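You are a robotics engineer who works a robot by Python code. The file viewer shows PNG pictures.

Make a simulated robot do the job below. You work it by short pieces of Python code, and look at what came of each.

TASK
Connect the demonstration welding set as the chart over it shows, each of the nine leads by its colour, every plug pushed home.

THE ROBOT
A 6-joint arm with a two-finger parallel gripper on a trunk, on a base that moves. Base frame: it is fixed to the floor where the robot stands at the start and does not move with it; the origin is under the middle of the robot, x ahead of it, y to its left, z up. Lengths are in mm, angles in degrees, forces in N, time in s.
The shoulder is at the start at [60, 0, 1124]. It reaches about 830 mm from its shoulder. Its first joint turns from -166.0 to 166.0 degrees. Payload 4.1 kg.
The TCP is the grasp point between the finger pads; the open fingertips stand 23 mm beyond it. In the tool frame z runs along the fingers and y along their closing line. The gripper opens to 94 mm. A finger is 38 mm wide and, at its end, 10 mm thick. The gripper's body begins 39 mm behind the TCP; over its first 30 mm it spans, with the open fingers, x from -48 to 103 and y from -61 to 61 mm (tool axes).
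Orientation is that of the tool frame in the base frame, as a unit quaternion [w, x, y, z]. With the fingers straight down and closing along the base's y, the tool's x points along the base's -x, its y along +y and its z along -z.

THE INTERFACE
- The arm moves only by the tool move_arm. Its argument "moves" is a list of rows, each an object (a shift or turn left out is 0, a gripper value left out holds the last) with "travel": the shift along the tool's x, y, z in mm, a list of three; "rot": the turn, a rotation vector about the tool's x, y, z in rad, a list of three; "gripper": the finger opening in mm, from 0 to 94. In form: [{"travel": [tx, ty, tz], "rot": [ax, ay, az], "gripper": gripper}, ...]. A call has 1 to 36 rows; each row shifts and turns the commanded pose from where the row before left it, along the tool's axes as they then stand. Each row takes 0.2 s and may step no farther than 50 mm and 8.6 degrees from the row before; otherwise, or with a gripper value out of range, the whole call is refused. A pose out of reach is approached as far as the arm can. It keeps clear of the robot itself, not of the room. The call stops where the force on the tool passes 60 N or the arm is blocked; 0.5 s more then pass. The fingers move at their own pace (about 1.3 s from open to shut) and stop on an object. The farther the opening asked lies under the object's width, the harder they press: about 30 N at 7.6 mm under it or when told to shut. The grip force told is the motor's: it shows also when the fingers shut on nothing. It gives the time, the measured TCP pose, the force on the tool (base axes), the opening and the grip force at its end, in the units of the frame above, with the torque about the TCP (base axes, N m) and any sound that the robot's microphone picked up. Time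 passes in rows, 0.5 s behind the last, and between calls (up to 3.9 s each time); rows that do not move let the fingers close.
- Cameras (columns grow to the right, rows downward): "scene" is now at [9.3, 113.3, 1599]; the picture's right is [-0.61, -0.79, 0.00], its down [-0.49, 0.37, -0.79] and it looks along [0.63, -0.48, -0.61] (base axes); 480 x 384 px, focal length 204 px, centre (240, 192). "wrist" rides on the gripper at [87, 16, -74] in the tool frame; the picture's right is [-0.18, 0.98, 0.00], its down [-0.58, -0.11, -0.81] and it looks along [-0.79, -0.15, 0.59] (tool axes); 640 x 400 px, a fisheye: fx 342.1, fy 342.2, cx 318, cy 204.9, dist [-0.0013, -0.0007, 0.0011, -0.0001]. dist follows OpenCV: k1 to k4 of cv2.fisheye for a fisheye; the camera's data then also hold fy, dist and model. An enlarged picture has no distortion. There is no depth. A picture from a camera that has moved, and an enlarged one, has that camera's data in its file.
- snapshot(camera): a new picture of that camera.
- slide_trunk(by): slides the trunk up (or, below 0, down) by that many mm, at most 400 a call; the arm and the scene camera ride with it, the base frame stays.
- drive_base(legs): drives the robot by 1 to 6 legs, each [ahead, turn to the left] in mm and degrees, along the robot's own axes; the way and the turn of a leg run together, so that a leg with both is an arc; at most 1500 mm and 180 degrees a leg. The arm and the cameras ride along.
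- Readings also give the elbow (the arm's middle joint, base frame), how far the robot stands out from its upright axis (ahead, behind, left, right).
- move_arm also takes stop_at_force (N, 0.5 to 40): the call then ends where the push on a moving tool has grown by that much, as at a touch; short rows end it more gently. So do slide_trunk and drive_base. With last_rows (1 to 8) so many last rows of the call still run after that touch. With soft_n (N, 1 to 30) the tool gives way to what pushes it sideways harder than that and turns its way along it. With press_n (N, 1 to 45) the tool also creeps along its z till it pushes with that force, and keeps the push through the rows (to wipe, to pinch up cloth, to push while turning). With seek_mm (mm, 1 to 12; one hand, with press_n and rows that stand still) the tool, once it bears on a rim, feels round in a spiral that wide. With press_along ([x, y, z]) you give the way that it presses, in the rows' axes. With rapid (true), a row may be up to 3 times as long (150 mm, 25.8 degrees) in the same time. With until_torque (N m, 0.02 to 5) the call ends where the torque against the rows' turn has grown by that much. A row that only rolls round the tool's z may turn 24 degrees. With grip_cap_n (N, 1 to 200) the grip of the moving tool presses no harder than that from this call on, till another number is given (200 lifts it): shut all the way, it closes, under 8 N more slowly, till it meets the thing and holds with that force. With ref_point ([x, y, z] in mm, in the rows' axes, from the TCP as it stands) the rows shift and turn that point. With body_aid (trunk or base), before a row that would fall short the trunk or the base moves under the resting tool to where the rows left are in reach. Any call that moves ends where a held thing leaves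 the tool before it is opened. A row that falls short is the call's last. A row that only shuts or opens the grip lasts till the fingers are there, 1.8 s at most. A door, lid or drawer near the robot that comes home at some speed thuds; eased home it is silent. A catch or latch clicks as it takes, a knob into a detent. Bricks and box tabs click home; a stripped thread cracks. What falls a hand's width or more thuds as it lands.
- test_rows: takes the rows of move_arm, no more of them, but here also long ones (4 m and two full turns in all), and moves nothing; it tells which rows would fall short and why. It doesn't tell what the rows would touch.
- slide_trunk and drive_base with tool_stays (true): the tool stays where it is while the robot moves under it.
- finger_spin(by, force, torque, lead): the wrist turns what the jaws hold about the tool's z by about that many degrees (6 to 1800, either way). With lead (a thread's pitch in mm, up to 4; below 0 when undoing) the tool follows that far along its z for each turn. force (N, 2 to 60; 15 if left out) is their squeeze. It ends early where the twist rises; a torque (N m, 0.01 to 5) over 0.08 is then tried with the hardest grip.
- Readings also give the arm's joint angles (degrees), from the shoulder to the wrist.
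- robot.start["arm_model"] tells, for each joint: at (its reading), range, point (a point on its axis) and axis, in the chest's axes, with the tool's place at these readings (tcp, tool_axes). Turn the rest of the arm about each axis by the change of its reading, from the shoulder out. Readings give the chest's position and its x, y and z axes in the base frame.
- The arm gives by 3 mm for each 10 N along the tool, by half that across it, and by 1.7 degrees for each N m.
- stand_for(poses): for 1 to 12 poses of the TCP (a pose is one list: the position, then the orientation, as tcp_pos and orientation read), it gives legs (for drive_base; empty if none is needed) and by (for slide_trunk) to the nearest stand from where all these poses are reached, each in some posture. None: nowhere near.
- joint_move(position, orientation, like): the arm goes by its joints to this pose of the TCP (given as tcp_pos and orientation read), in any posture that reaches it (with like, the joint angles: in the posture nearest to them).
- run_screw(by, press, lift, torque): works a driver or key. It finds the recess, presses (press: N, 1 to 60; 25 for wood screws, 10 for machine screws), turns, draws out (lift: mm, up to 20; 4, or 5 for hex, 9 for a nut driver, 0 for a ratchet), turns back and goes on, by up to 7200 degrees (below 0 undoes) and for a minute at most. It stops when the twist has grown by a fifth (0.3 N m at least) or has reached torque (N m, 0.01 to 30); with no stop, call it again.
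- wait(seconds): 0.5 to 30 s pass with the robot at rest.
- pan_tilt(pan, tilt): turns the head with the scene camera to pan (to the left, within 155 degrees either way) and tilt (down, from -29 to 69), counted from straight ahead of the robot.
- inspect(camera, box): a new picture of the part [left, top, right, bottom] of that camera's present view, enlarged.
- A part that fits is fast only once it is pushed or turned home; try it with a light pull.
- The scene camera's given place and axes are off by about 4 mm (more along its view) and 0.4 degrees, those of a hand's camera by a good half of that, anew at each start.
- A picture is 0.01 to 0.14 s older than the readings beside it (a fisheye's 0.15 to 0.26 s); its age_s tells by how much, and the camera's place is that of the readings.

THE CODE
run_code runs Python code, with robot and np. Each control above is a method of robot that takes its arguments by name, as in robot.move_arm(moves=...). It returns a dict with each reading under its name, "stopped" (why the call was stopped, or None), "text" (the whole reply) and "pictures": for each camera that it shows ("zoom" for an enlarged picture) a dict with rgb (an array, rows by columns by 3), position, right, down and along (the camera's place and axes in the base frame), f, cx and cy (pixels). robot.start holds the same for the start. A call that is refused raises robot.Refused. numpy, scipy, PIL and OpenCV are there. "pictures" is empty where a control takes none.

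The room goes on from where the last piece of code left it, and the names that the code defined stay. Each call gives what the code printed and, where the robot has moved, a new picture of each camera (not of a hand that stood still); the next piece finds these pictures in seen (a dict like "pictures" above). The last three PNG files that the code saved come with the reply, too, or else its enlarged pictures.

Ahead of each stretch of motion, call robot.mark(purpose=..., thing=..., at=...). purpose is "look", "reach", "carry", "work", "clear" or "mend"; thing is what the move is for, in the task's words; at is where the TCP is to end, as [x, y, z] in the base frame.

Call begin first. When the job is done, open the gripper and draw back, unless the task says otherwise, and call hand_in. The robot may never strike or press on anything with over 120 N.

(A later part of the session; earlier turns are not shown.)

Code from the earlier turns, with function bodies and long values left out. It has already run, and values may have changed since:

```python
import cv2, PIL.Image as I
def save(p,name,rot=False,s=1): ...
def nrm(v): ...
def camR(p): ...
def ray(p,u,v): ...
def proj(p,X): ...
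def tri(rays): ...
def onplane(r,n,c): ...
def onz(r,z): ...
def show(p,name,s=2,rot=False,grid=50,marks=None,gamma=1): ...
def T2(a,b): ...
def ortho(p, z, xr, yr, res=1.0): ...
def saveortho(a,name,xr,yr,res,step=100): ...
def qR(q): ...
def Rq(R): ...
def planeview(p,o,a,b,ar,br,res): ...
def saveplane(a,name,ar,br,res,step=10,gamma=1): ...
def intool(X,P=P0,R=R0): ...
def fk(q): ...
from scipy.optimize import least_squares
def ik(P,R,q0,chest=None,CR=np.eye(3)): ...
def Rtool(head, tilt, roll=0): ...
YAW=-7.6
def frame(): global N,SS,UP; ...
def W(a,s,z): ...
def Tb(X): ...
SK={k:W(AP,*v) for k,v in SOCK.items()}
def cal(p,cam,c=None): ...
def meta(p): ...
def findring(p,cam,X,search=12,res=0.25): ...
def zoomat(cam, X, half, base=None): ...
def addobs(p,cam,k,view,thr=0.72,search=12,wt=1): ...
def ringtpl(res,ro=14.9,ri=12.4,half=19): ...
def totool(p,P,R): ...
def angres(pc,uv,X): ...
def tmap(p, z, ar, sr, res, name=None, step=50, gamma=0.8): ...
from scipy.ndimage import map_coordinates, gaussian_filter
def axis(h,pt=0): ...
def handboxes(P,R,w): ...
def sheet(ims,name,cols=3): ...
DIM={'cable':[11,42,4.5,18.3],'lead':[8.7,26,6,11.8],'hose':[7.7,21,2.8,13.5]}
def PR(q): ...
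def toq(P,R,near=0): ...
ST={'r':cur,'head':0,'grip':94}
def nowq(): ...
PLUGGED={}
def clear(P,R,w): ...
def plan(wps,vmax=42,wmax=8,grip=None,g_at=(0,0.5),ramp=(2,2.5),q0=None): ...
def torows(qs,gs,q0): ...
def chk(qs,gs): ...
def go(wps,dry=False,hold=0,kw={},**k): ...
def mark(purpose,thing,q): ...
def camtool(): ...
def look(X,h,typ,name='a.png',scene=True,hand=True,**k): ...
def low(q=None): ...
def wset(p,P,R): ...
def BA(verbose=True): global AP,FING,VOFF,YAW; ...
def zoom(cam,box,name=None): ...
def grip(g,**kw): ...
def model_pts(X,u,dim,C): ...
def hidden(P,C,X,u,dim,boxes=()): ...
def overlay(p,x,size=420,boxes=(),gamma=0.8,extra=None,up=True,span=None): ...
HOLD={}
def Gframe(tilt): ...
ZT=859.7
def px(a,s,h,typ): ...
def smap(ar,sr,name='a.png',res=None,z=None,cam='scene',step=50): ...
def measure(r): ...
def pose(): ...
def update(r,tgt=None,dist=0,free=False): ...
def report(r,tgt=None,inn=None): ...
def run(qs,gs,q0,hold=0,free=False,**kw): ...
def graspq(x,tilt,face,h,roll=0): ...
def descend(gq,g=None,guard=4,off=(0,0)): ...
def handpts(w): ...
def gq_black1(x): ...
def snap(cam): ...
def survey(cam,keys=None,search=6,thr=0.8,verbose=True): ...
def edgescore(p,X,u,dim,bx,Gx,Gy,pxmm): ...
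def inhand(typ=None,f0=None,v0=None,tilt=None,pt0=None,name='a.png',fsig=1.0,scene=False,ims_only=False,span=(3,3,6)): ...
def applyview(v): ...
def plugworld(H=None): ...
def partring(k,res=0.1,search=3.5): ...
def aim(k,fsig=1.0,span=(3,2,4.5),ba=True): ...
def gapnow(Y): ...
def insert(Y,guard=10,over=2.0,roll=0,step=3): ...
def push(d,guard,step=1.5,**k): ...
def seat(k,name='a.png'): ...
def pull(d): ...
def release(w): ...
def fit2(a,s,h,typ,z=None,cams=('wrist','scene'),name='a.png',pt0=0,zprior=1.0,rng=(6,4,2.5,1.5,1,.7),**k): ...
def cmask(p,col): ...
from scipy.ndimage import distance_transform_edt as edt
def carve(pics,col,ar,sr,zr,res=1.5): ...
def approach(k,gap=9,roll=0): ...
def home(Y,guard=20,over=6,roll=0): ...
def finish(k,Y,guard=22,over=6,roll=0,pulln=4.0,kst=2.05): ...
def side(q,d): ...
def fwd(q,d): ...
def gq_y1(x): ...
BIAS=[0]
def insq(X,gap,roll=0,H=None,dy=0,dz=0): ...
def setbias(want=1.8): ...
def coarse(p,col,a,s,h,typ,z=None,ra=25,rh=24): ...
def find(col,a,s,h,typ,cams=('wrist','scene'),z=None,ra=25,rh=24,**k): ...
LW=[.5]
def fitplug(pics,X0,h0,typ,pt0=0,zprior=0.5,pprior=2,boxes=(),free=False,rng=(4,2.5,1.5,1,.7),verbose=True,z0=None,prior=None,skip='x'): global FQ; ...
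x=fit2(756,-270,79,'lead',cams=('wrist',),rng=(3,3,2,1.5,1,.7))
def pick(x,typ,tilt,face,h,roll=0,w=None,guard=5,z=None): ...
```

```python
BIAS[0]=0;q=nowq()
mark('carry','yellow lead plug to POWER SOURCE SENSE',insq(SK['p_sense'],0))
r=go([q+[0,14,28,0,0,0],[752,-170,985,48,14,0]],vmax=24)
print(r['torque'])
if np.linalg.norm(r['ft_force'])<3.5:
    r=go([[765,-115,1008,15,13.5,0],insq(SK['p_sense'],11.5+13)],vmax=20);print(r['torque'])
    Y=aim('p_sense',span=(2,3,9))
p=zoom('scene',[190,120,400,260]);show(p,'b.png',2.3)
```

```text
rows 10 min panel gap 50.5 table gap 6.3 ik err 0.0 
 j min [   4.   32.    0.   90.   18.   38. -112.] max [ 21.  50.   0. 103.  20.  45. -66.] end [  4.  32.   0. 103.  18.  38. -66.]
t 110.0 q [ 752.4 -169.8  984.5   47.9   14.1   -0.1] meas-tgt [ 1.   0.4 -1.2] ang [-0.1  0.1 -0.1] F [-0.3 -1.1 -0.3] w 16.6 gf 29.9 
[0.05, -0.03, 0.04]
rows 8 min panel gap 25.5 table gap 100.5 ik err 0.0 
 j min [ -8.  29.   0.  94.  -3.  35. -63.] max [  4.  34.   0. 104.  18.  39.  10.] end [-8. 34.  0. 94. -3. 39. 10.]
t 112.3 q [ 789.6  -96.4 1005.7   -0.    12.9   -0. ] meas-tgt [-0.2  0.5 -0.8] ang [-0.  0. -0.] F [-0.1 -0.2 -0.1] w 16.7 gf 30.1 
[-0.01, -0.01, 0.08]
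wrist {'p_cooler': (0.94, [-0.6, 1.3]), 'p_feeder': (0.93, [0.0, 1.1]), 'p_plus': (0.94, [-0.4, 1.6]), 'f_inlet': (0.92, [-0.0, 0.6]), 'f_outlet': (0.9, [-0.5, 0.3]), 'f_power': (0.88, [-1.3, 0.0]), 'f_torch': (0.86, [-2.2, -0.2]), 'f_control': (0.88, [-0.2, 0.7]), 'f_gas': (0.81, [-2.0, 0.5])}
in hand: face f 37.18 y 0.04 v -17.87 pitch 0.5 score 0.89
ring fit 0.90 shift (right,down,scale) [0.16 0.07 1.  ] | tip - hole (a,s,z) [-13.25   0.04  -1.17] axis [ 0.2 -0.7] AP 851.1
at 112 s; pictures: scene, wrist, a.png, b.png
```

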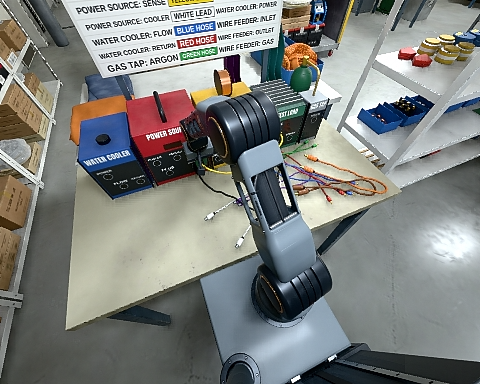

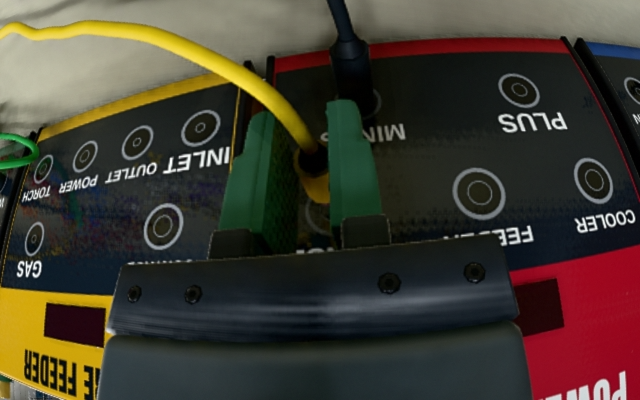

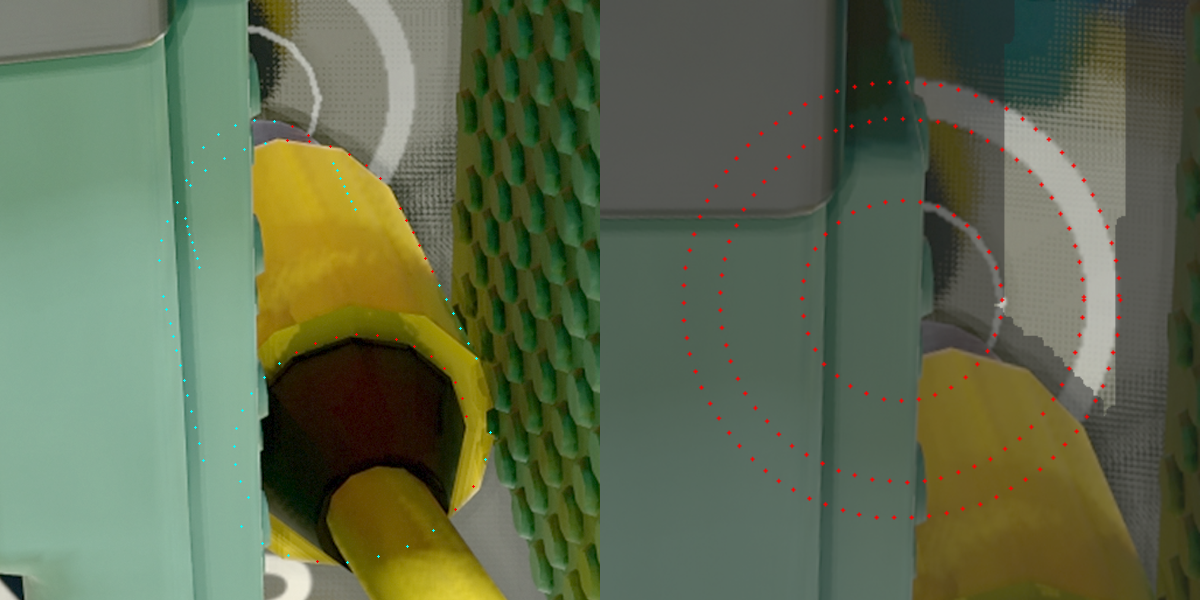

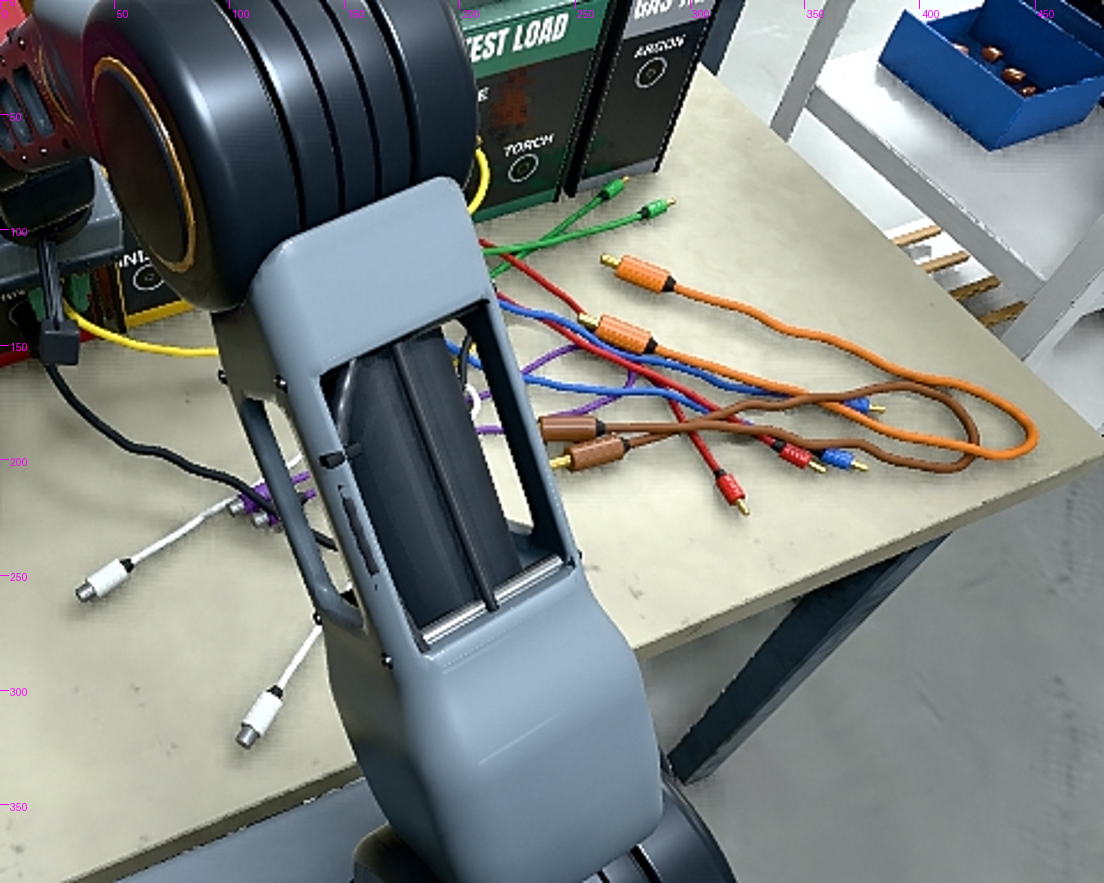

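```python
setbias()
mark('work','yellow lead plug into POWER SOURCE SENSE',insq(Y,0))
ok=finish('p_sense',Y,guard=20,over=5.5,kst=1.9);print(ok)
inhand(span=(3,2,6),fsig=2)
if ok: mark('clear','yellow lead plug',nowq()+[-20,0,50,0,0,0]);r=release(30)
BIAS[0]=0
_=smap((420,860),(-830,-360),'b.png')
```

```text
bias 0.0 hand to panel at home 1.8
t 114.5 q [ 813.6  -96.3 1005.8   -0.3   13.    -0.1] meas-tgt [0. 0. 0.] ang [-0.3 -0.5 -0.1] F [-14.6  -0.1   1. ] w 16.7 gf 30.2 
    heard: snap
gap [ 0.67 -0.28 -0.01] torque [0.04, 0.15, 0.09]
t 115.6 q [ 813.2  -96.6 1005.8   -0.2   13.9    0. ] meas-tgt [0. 0. 0.] ang [0.1 0.9 0.1] F [ 9.8  1.  -3.4] w 16.7 gf 30.0 
    mean force: [7.1, 0.37, -1.66]
pull 7.0 N, moved -0.4 gap [ 0.77 -0.05 -0.55]
True
in hand: face f 36.93 y 0.02 v -18.03 pitch 0.1 score 0.88
t 116.5 q [ 810.9  -96.6 1006.7   -0.3   13.5    0.2] meas-tgt [0. 0. 0.] ang [-0.1 -0.4  0.2] F [ 0.1 -0.1  0.6] w 29.6 gf 0.0
at 117 s; pictures: scene, wrist, a.png, b.png
```

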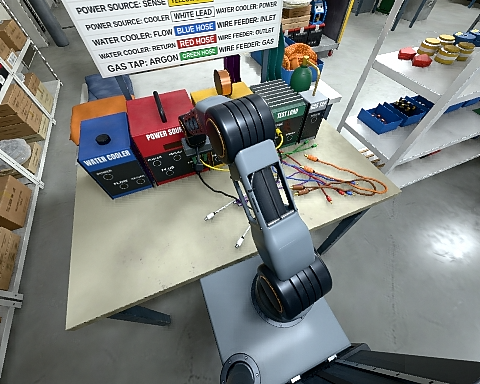

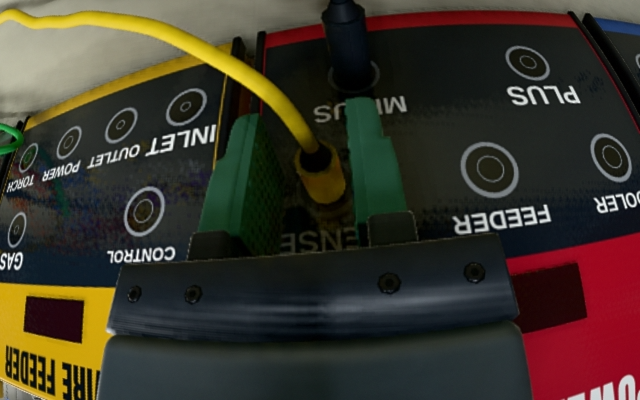

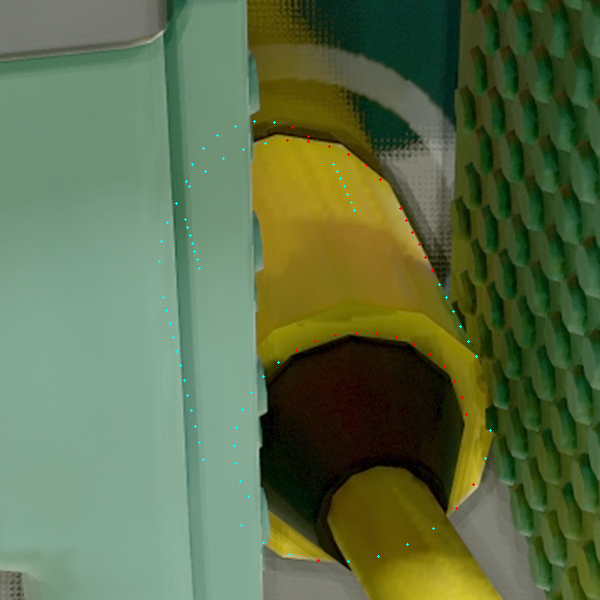

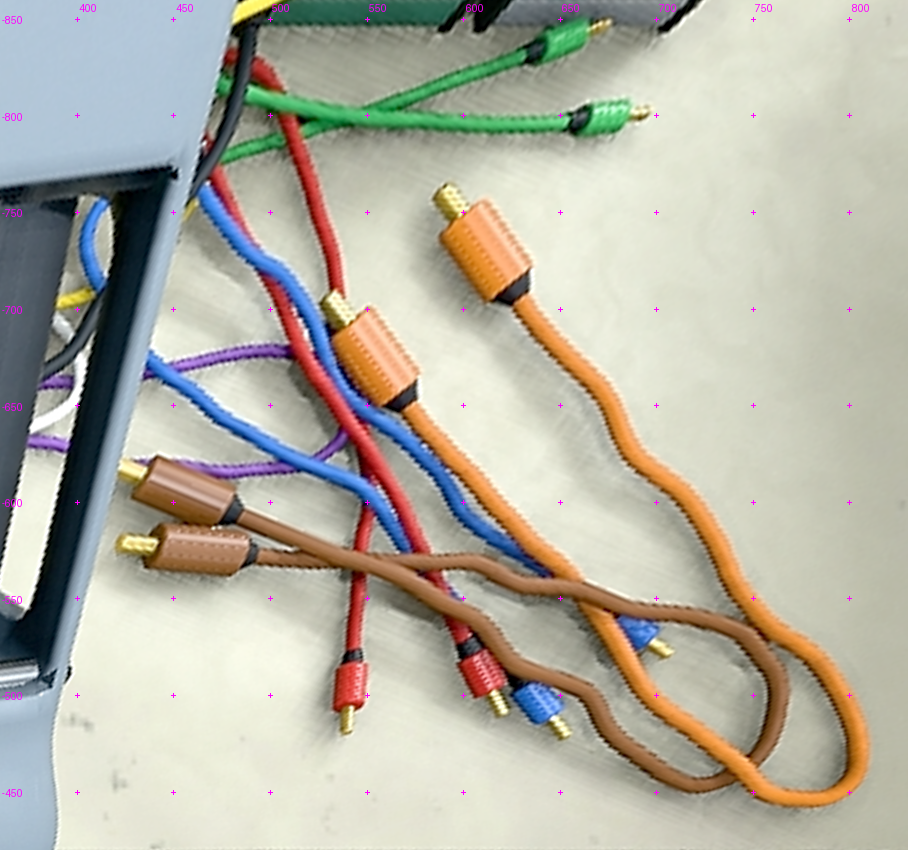

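```python
def finish(k,Y,guard=22,over=6,roll=0,back=2.7):
    r=home(Y,guard,over,roll)
    if 'snap' not in r['text'] and 'click' not in r['text']: print('NO SNAP');return False
    F=-Tb(r['ft_force'])[0];a0=nowq()[0]
    r=pull((over+back) if not r['stopped'] else max(F,0)/2.2+2);m=[l for l in r['text'].split('\n') if l.startswith('mean force')]
    Fm=Tb(eval(m[0].split(':')[1]))[0] if m else Tb(r['ft_force'])[0]
    print('pull %.1f N, moved %.1f'%(Fm,nowq()[0]-a0),'gap',gapnow(Y))
    ok=Fm>1.5 and gapnow(Y)[0]<3
    if ok: PLUGGED[k]=HOLD['typ']
    return ok
LW[0]=.15
xa=fit2(612,-435,62,'cable',cams=('scene',),z=ZT+13,zprior=3,pprior=5,name='a.png')
xb=fit2(577,-440,84,'cable',cams=('scene',),name='b.png')
_=smap((540,680),(-560,-400),'c.png',step=20)
```

```text
face [ 609.66 -434.81  871.96] head(table) 77.4 pitch 11.3  n 64 med 0.05
face [ 576.02 -438.08  870.47] head(table) 84.6 pitch -0.1  n 69 med 0.03
at 117 s; pictures: a.png, b.png, c.png
```

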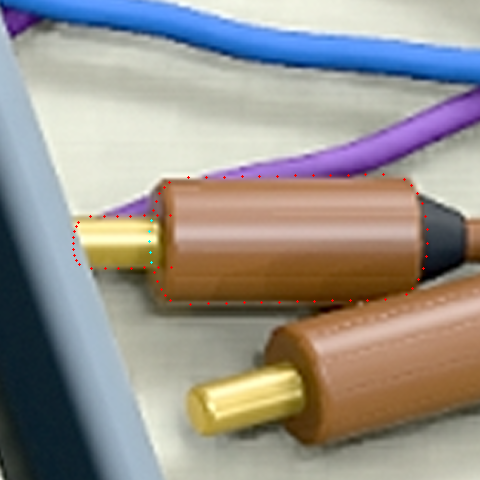

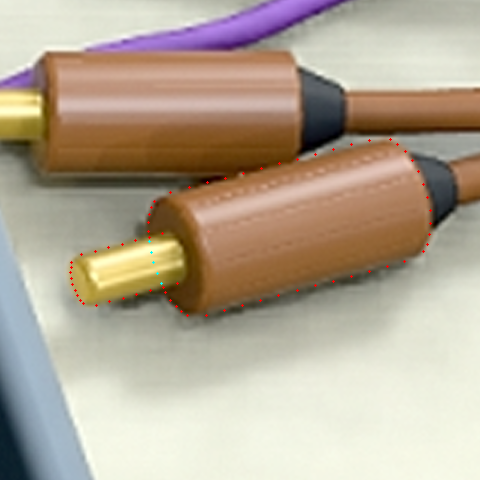

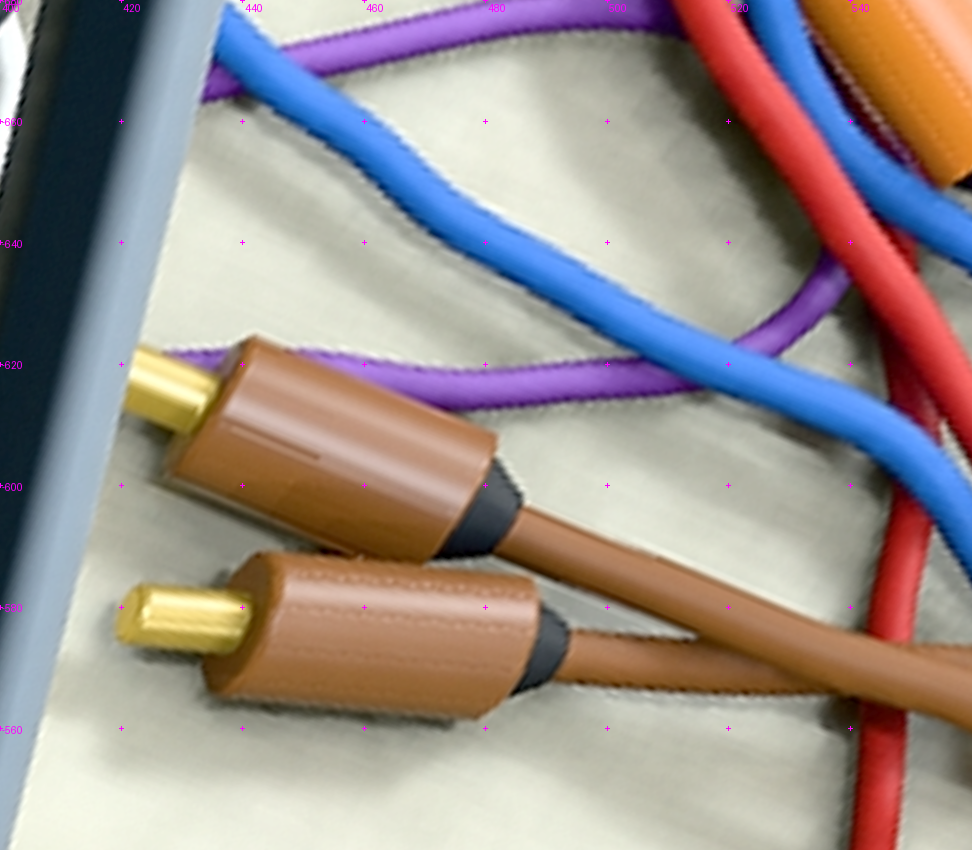

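```python
q=nowq();xa=px(610,-435,70,'cable');gq=graspq(xa,14,22,9);hq=gq+[0,0,45,0,0,0]
mark('reach','brown cable plug',gq)
r=go([q+[-10,0,32,0,0,0],[700,-260,1050,32,14,0],hq+[5,15,45,-8,0,0],hq],vmax=40,grip=30)
xa=fit2(610,-435,70,'cable',z=ZT+12,zprior=3,pprior=6,name='a.png',rng=(5,4,3,2,1,.7))
xb=fit2(576,-438,84,'cable',name='b.png',rng=(3,2,1,.7))
p=zoom('scene',[190,120,400,260]);show(p,'c.png',2.3)
```

```text
rows 15 min panel gap 7.0 table gap 46.8 ik err 0.0 
 j min [  -8.   18.    0.   89.   -3.   39. -129.] max [ 45.  39.   0. 112.  19.  48.  10.] end [  45.   39.    0.  103.   18.   46. -129.]
t 120.3 q [ 602.9 -456.5  933.8   69.9   13.9   -0. ] meas-tgt [ 0.7 -1.3  0.6] ang [-0.1 -0.1 -0. ] F [-0.2 -1.  -0.2] w 29.6 gf 0.1 
face [ 611.75 -432.32  870.8 ] head(table) 65.1 pitch -3.3  n 124 med 0.09
face [ 576.35 -437.58  870.37] head(table) 84.6 pitch 0.5  n 122 med 0.06
at 120 s; pictures: scene, wrist, a.png, b.png, c.png
```

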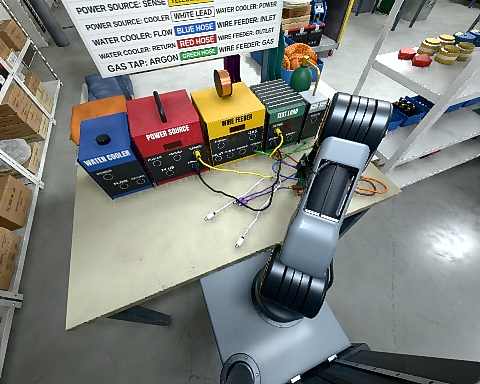

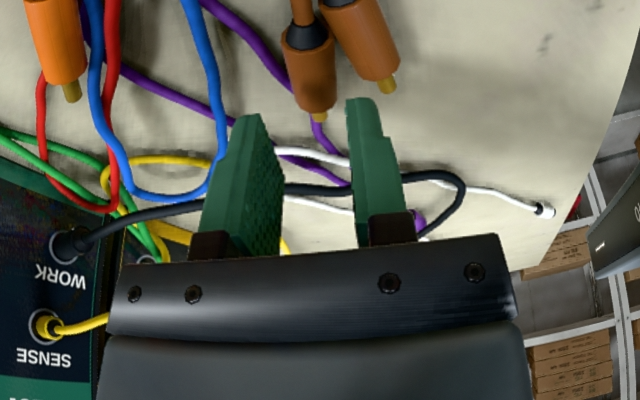

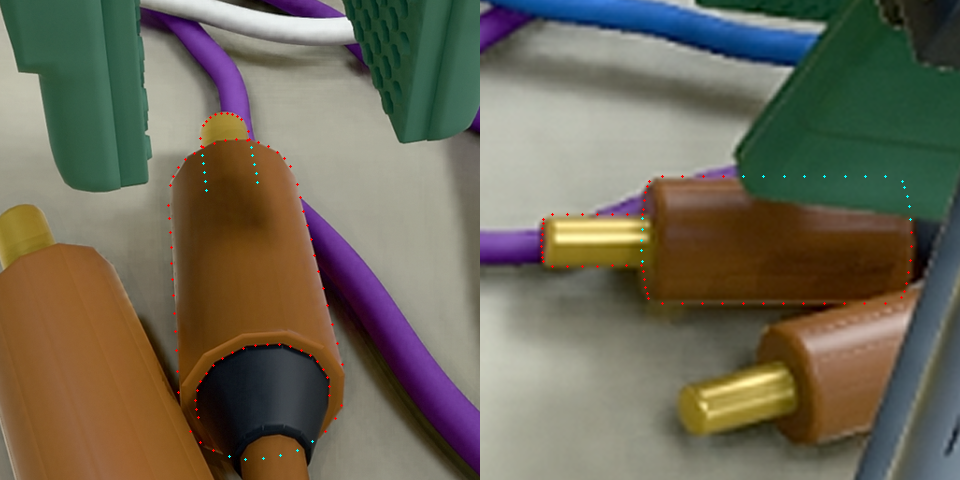

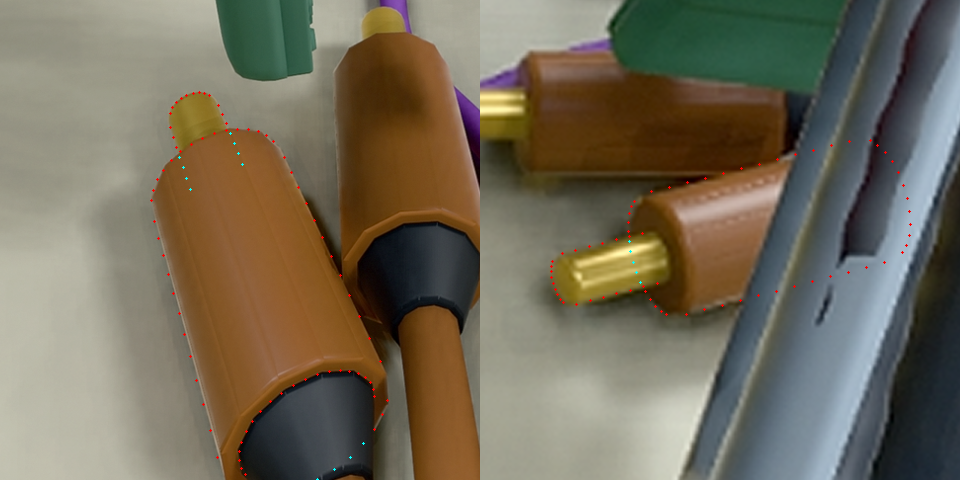

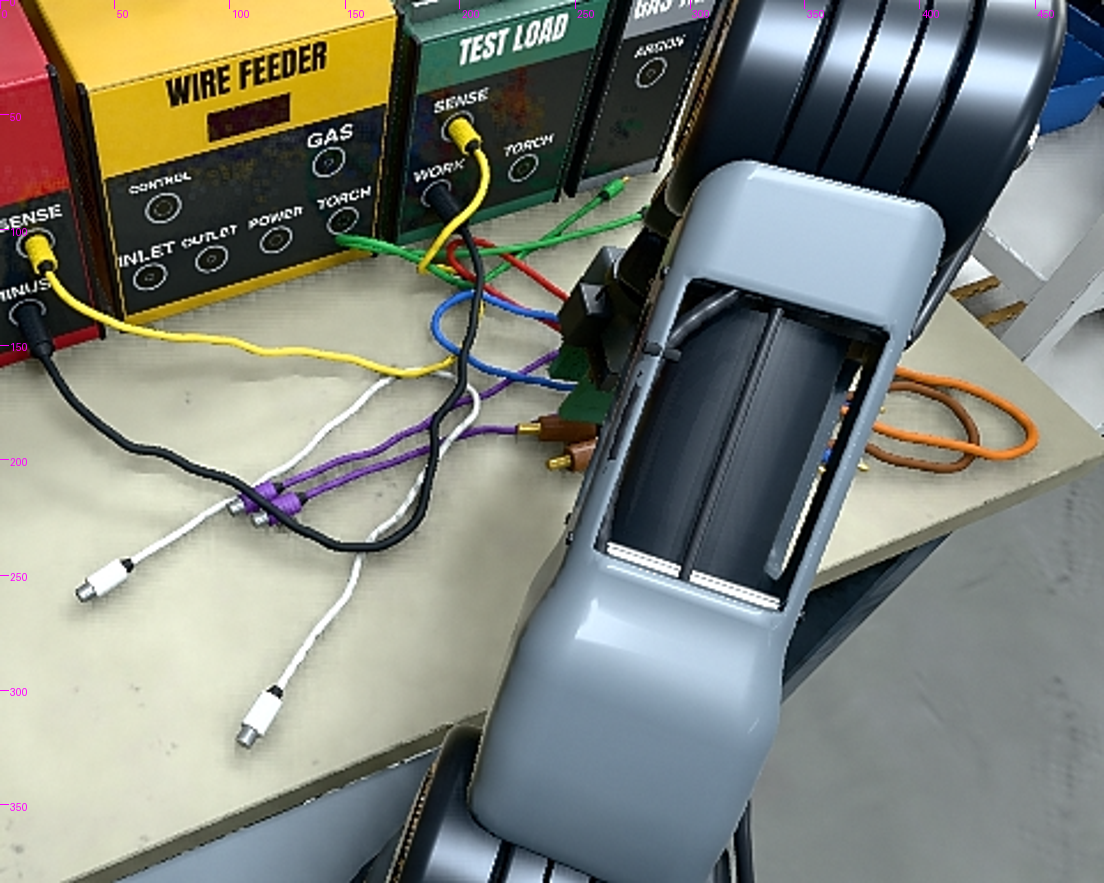

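```python
xx=xb.copy();xx[3]=83+YAW;xx[2]=ZT+7.3
g1=side(graspq(xx,12,-24,0),-37.5);g2=fwd(g1,-52);print(g1,g2)
P,R=PR(g1);print([((P+R@[xx_,yy,23]-xa[:3])@np.c_[axis(xa[3]),axis(xa[3]+90)]).round(1) for xx_ in (19,-19) for yy in (24,14,-14)])
print([((P+R@[xx_,yy,23]-xb[:3])@np.c_[axis(xb[3]),axis(xb[3]+90)]).round(1) for xx_ in (19,-19) for yy in (24,)])
```

```text
[ 616.49 -418.33  893.45   83.     12.      0.  ] [ 610.15 -469.94  893.45   83.     12.      0.  ]
[array([-5.8, 20.2]), array([-2.7, 10.7]), array([  5.8, -16. ]), array([29.6, 31.6]), array([32.6, 22.1]), array([41.2, -4.6])]
[array([  9.8, -13.8]), array([ 47. , -14.8])]
at 120 s; pictures: none, as the robot has not moved
```

```python
g1=fwd(side(g1,1.3),2);g2=fwd(g1,-54);q0=nowq()
mark('reach','brown cable plug',g2)
up=np.array([0,0,1,0,0,0.])
qs,gs,_=plan([g1+up*24,g1+up*4],vmax=16,ramp=(1.5,2))
r=run(qs,[28]*len(qs),q0)
q0=nowq()
qs=[g1+up*1.2]+[g1+(g2-g1)*f for f in np.linspace(0,1,12)[1:]]
r=run(qs,[28]*len(qs),q0,stop_at_force=7)
t=Tb(pose()[0]+axis(83+YAW)*36)
xa=find('brown',t[0],t[1],80,'cable',cams=('wrist',),z=ZT+11.5,zprior=3,pprior=6,ra=12,rh=12)
print(Gframe(12)@intool(xa[:3],*pose()))
```

```text
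t 122.5 q [ 615.5 -416.1  897.3   83.    11.8    0. ] meas-tgt [ 0.   0.2 -0.4] ang [-0.  -0.2  0. ] F [-0.   0.3 -1. ] w 28.5 gf 0.0 
t 125.5 q [ 608.6 -469.5  893.2   82.9   11.9   -0. ] meas-tgt [-0.8  0.8 -0.8] ang [-0.1 -0.1 -0. ] F [-0.4  0.8  0.5] w 27.9 gf 0.0 
coarse 617.3 -440.5 72 face [ 621.21 -437.25  869.6 ] head(table) 68.7 pitch -5.5  n 23 med 0.17
[ 33.59  -8.57 -23.53]
at 126 s; pictures: scene, wrist, a.png
```

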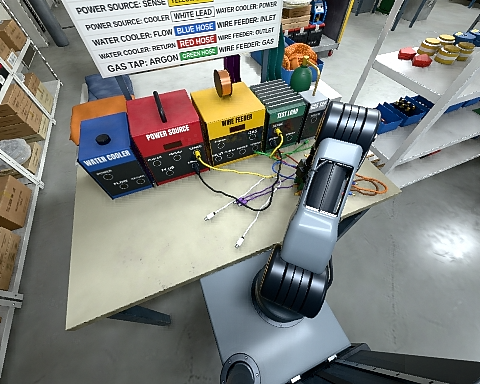

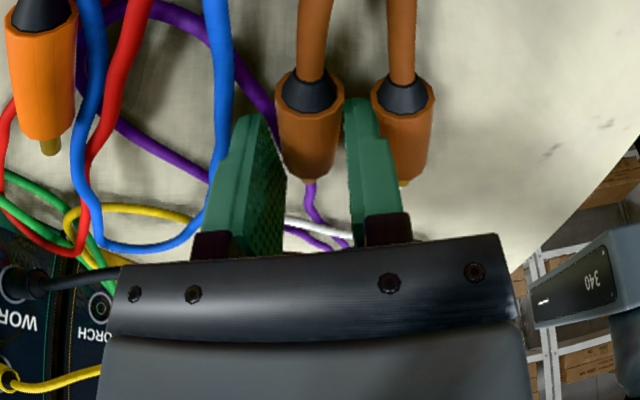

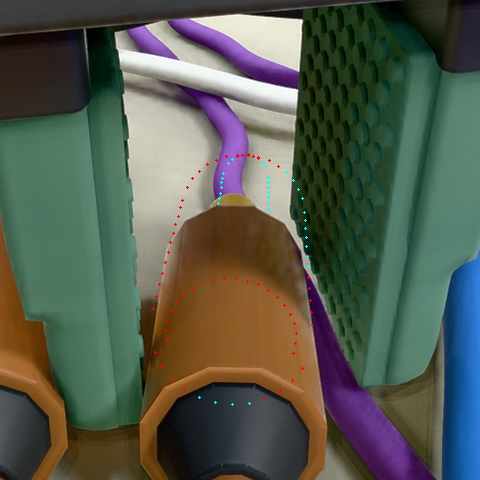

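```python
t=Tb(pose()[0]+axis(83+YAW)*20)
xa=fit2(t[0]+3,t[1],76,'cable',cams=('wrist',),z=ZT+11,zprior=3,pprior=6,pt0=-3,rng=(5,4,3,2,1,.7))
print(Gframe(12)@intool(xa[:3],*pose()),Gframe(12)@intool(xa[:3]-axis(xa[3],xa[4])*42,*pose()))
```

```text
face [ 613.46 -455.09  870.56] head(table) 71.4 pitch -3.5  n 74 med 0.05
[ 14.93  -3.07 -22.59] [-26.15   5.33 -20.12]
at 126 s; pictures: a.png
```

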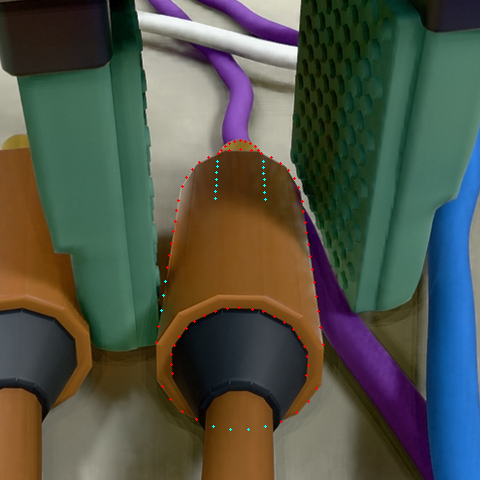

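```python
xx=xa.copy();xx[2]=ZT+7.2
gq=graspq(xx,12,36.5,0);q0=nowq();gm=side(graspq(xx,12,17,0),.5)
r=run([(q0+gm)/2,gm,gm+(gq-gm)*.35,gm+(gq-gm)*.75,gq],[29]*5,q0)
xa=fit2(*Tb(xa[:3])[:2],71.4,'cable',cams=('wrist',),z=ZT+11,zprior=3,pprior=6,pt0=-3,rng=(5,4,3,2,1,.7),name='b.png')
g=Gframe(12)@intool(xa[:3],*pose());print(g)
if 33<g[0]<42:
    r=grip(0);HOLD.clear();inhand('cable',g[0],g[2],12,xa[4],fsig=2.5)
```

```text
t 127.0 q [ 602.  -489.8  893.2   71.4   12.     0. ] meas-tgt [ 0.7 -0.4 -0.5] ang [-0.  0.  0.] F [-0.9  0.6  0.5] w 28.8 gf 0.1 
face [ 613.56 -453.51  870.43] head(table) 67.2 pitch -2.7  n 59 med 0.06
[ 38.07   0.64 -22.76]
t 128.1 q [ 602.  -489.8  893.2   71.4   12.     0. ]  F [ 0.5  0.4 -1.6] w 20.4 gf 30.0 
    mean force: [-0.15, 0.62, -0.41]
in hand: face f 37.89 y 0.01 v -23.29 pitch -2.1 score 0.88
at 128 s; pictures: scene, wrist, b.png, a.png
```

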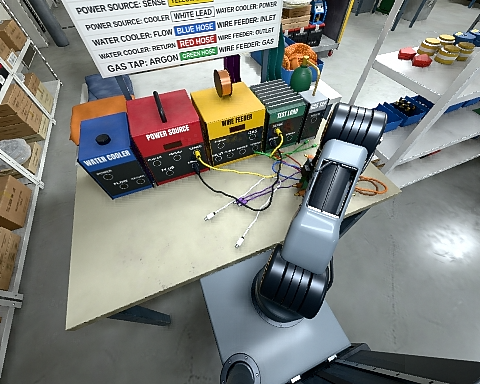

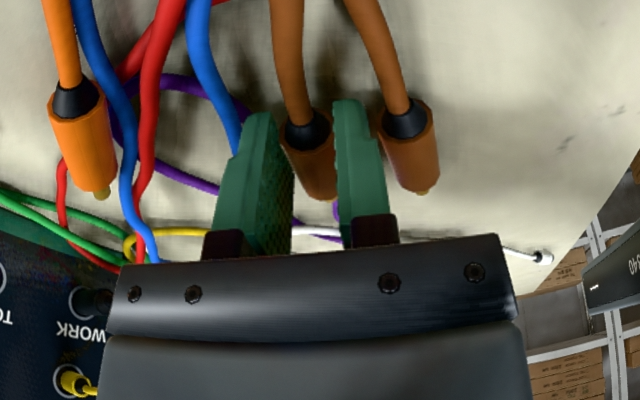

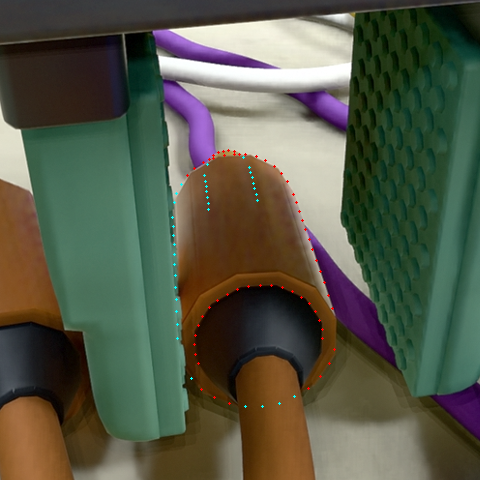

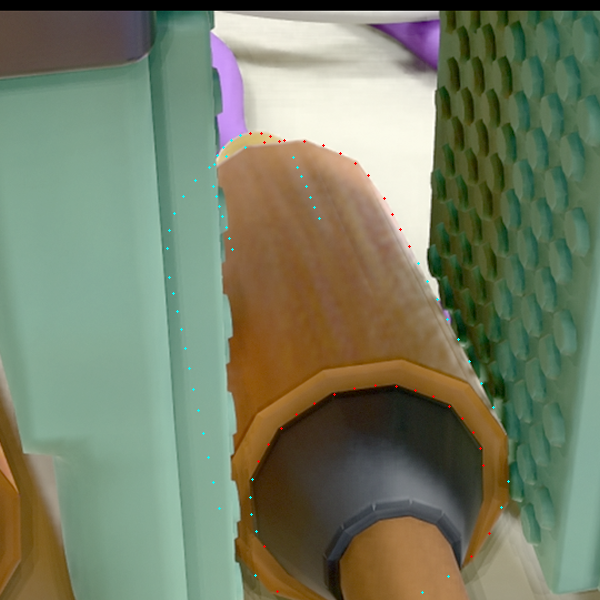

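```python
q=nowq()
mark('carry','brown cable plug to WIRE FEEDER TORCH',insq(SK['f_torch'],0))
r=go([q+[2,0,40,0,2,0],[650,-540,1130,48,36,0]],vmax=30)
print(r['torque']);inhand(span=(2,3,9),fsig=1)
p=zoom('scene',[230,90,440,258]);show(p,'b.png',2.3)
```

```text
rows 11 min panel gap 173.2 table gap 15.3 ik err 0.0 
 j min [  48.   37.    0.   71.   15.   45. -131.] max [  55.   45.    0.   96.   35.   82. -111.] end [  55.   38.    0.   71.   35.   82. -111.]
t 130.8 q [ 650.3 -540.4 1130.3   48.2   36.1    0. ] meas-tgt [ 0.8 -1.1  0.7] ang [0.2 0.1 0. ] F [-0.6 -0.5 -0.6] w 20.3 gf 29.6 
[0.02, -0.03, 0.0]
in hand: face f 37.89 y -0.04 v -23.18 pitch -2.1 score 0.89
at 131 s; pictures: scene, wrist, a.png, b.png
```

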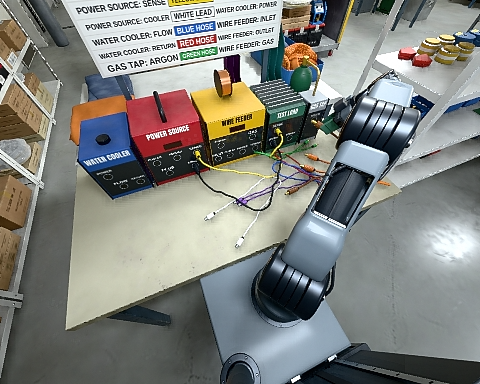

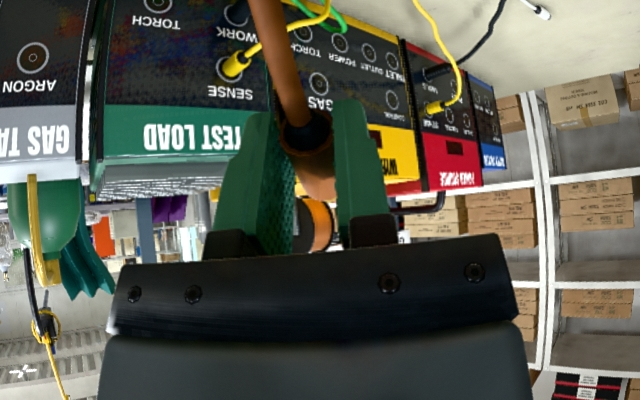

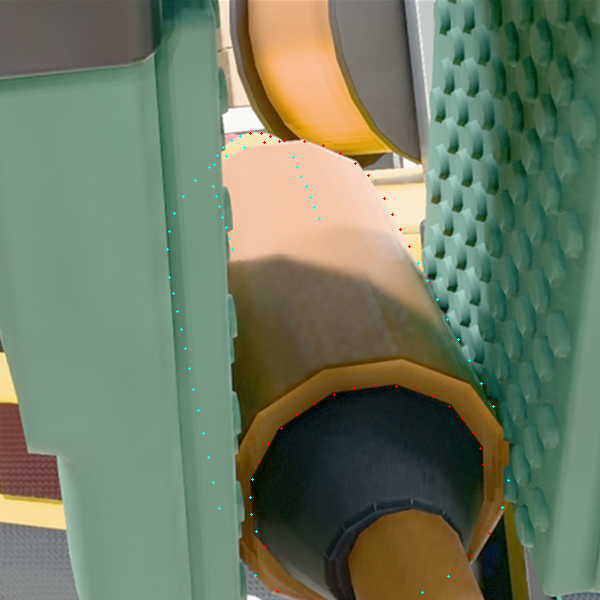

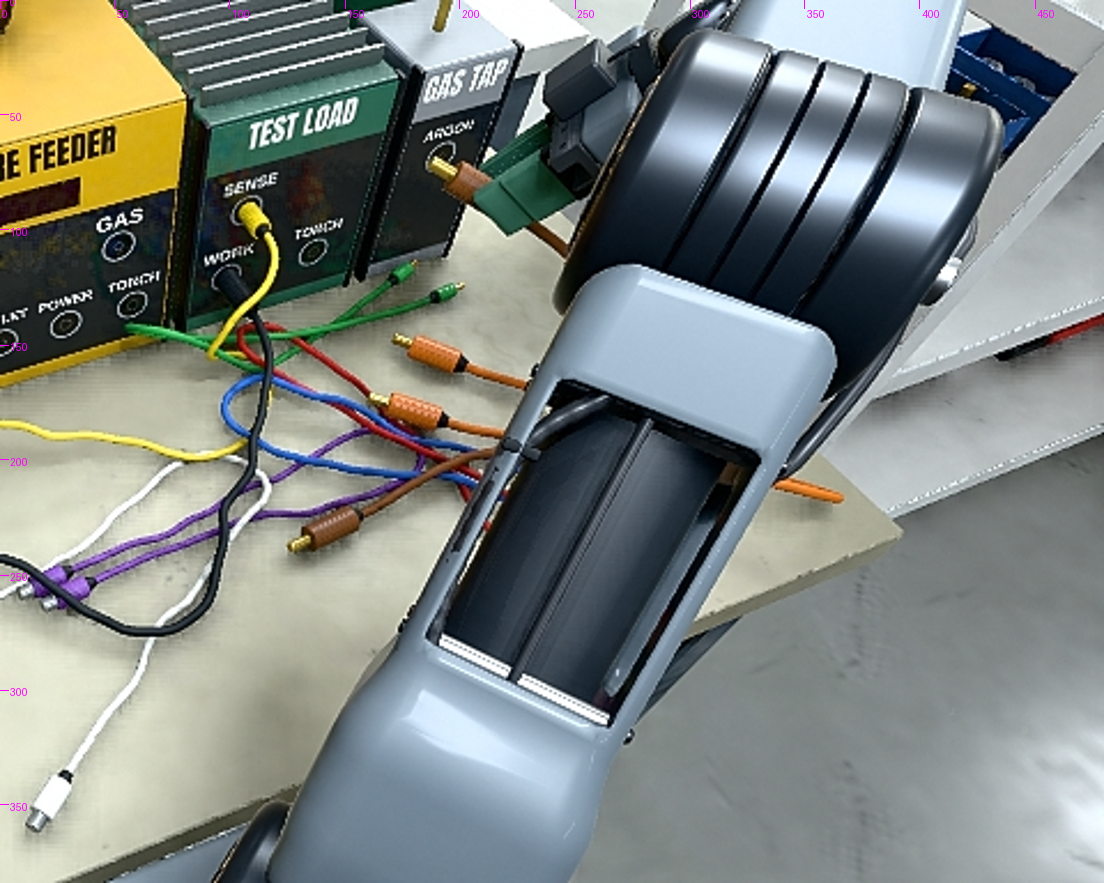

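```python
r=go([[690,-500,1370,12,62,0]],vmax=30)
print(r['torque'])
p=zoom('scene',[230,60,470,252]);show(p,'b.png',2.3)
```

```text
rows 11 min panel gap 172.4 table gap 248.7 ik err 0.0 
 j min [  53.   16.    0.   71.   36.   69. -110.] max [ 55.  37.   0.  74.  59.  83. -77.] end [ 53.  16.   0.  74.  59.  69. -77.]
t 133.4 q [ 689.9 -500.  1369.7   11.9   62.2    0. ] meas-tgt [-0.2 -0.1 -0.7] ang [-0.1  0.2  0. ] F [ 0.2 -0.7 -1.5] w 20.3 gf 30.2 
[-0.01, -0.02, 0.07]
at 134 s; pictures: scene, wrist, b.png
```

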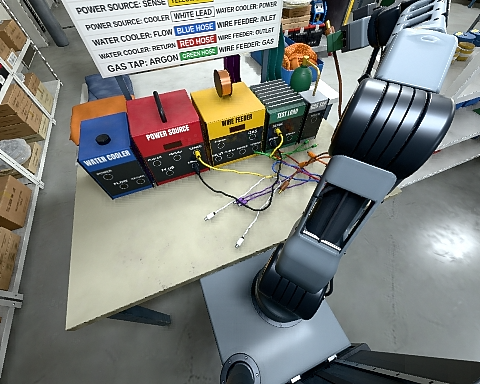

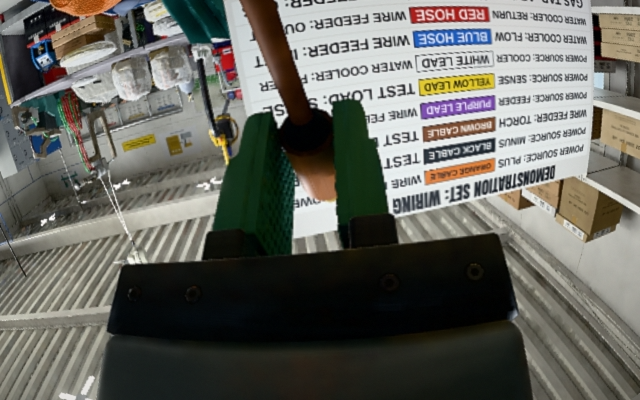

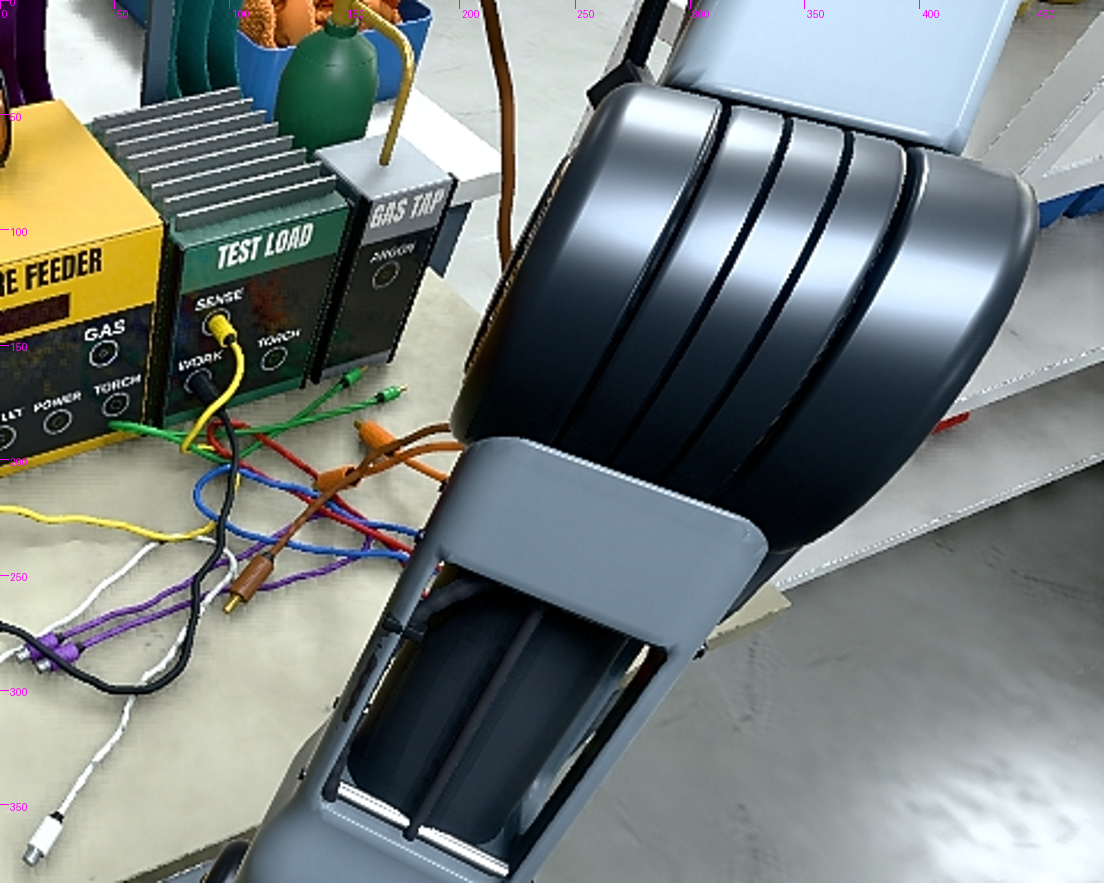

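```python
r=go([[690,-350,1430,5,62,0]],vmax=24)
print(r['torque'])
p=zoom('scene',[200,40,440,232]);show(p,'b.png',2.3)
```

```text
rows 9 min panel gap 999.0 table gap 453.3 ik err 0.0 
 j min [ 36.  -6.   0.  75.  47.  53. -77.] max [ 53.  15.   0.  89.  59.  68. -55.] end [ 36.  -6.   0.  89.  47.  53. -55.]
t 135.8 q [ 689.8 -350.4 1430.     5.2   62.    -0.1] meas-tgt [-0.4 -1.1  0.1] ang [ 0.2  0.  -0.1] F [-0.6 -0.2 -0.8] w 20.3 gf 30.0 
[0.0, -0.03, 0.01]
at 136 s; pictures: scene, wrist, b.png
```

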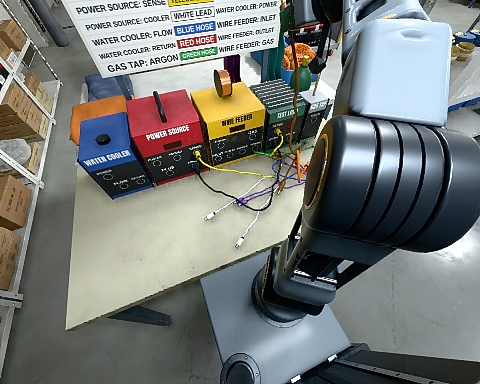

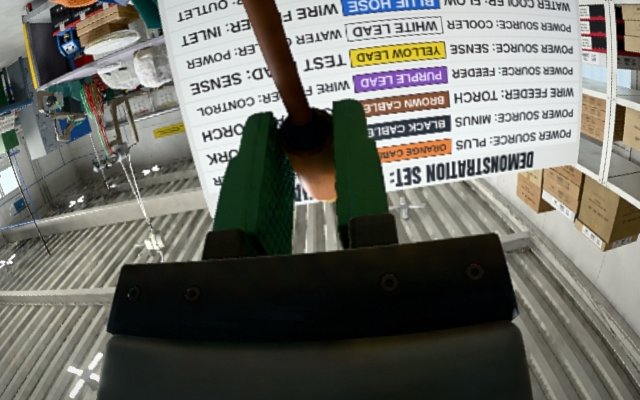

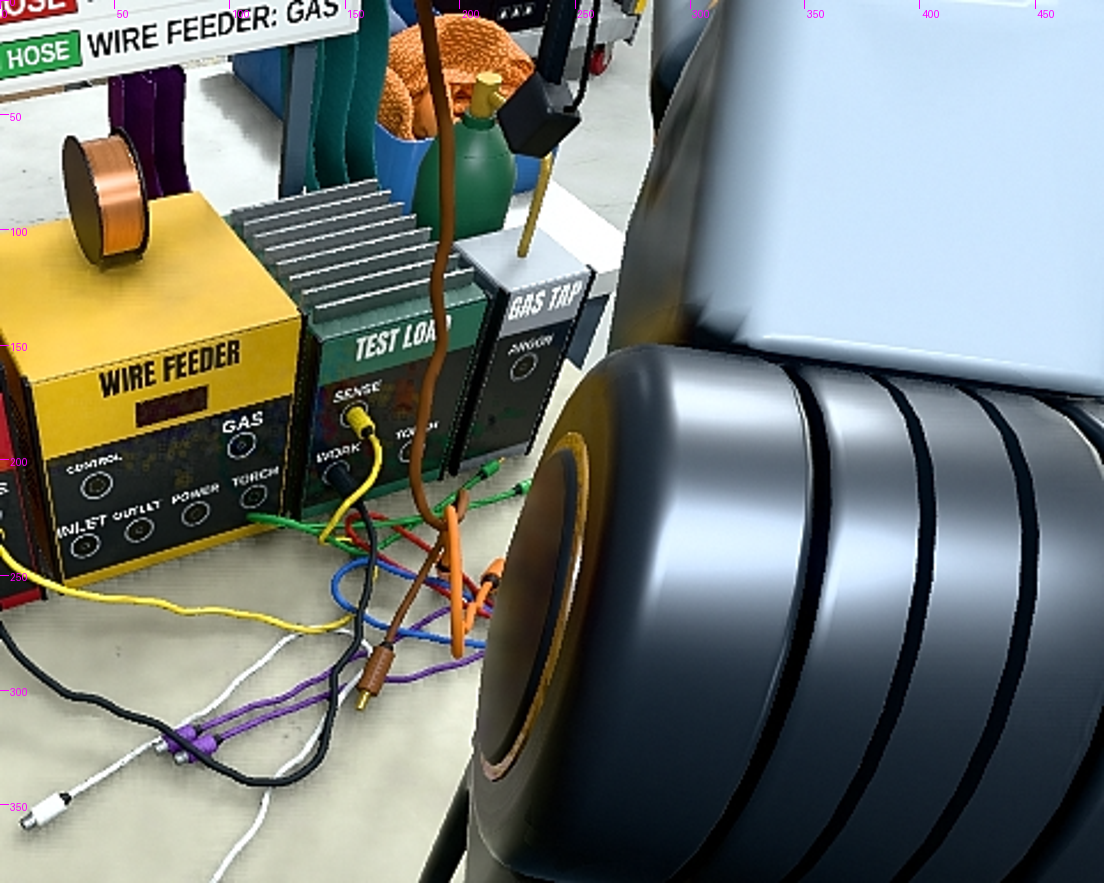

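```python
p=zoom('scene',[268,135,322,200]);show(p,'a.png',2.6)
print(ST['r']['torque'],robot.wait(seconds=0.5)['text'].split('\n')[-3:])
```

```text
[0.0, -0.03, 0.01] ['chest position: [180.9, -191.1, 1123.1]', 'chest axes: [[0.9907, -0.1357, -0.0001], [0.1357, 0.9907, 0.0], [0.0001, -0.0001, 1.0]]', 'head pan, tilt: [-22.0, 55.0]']
at 137 s; pictures: scene, wrist, a.png
```

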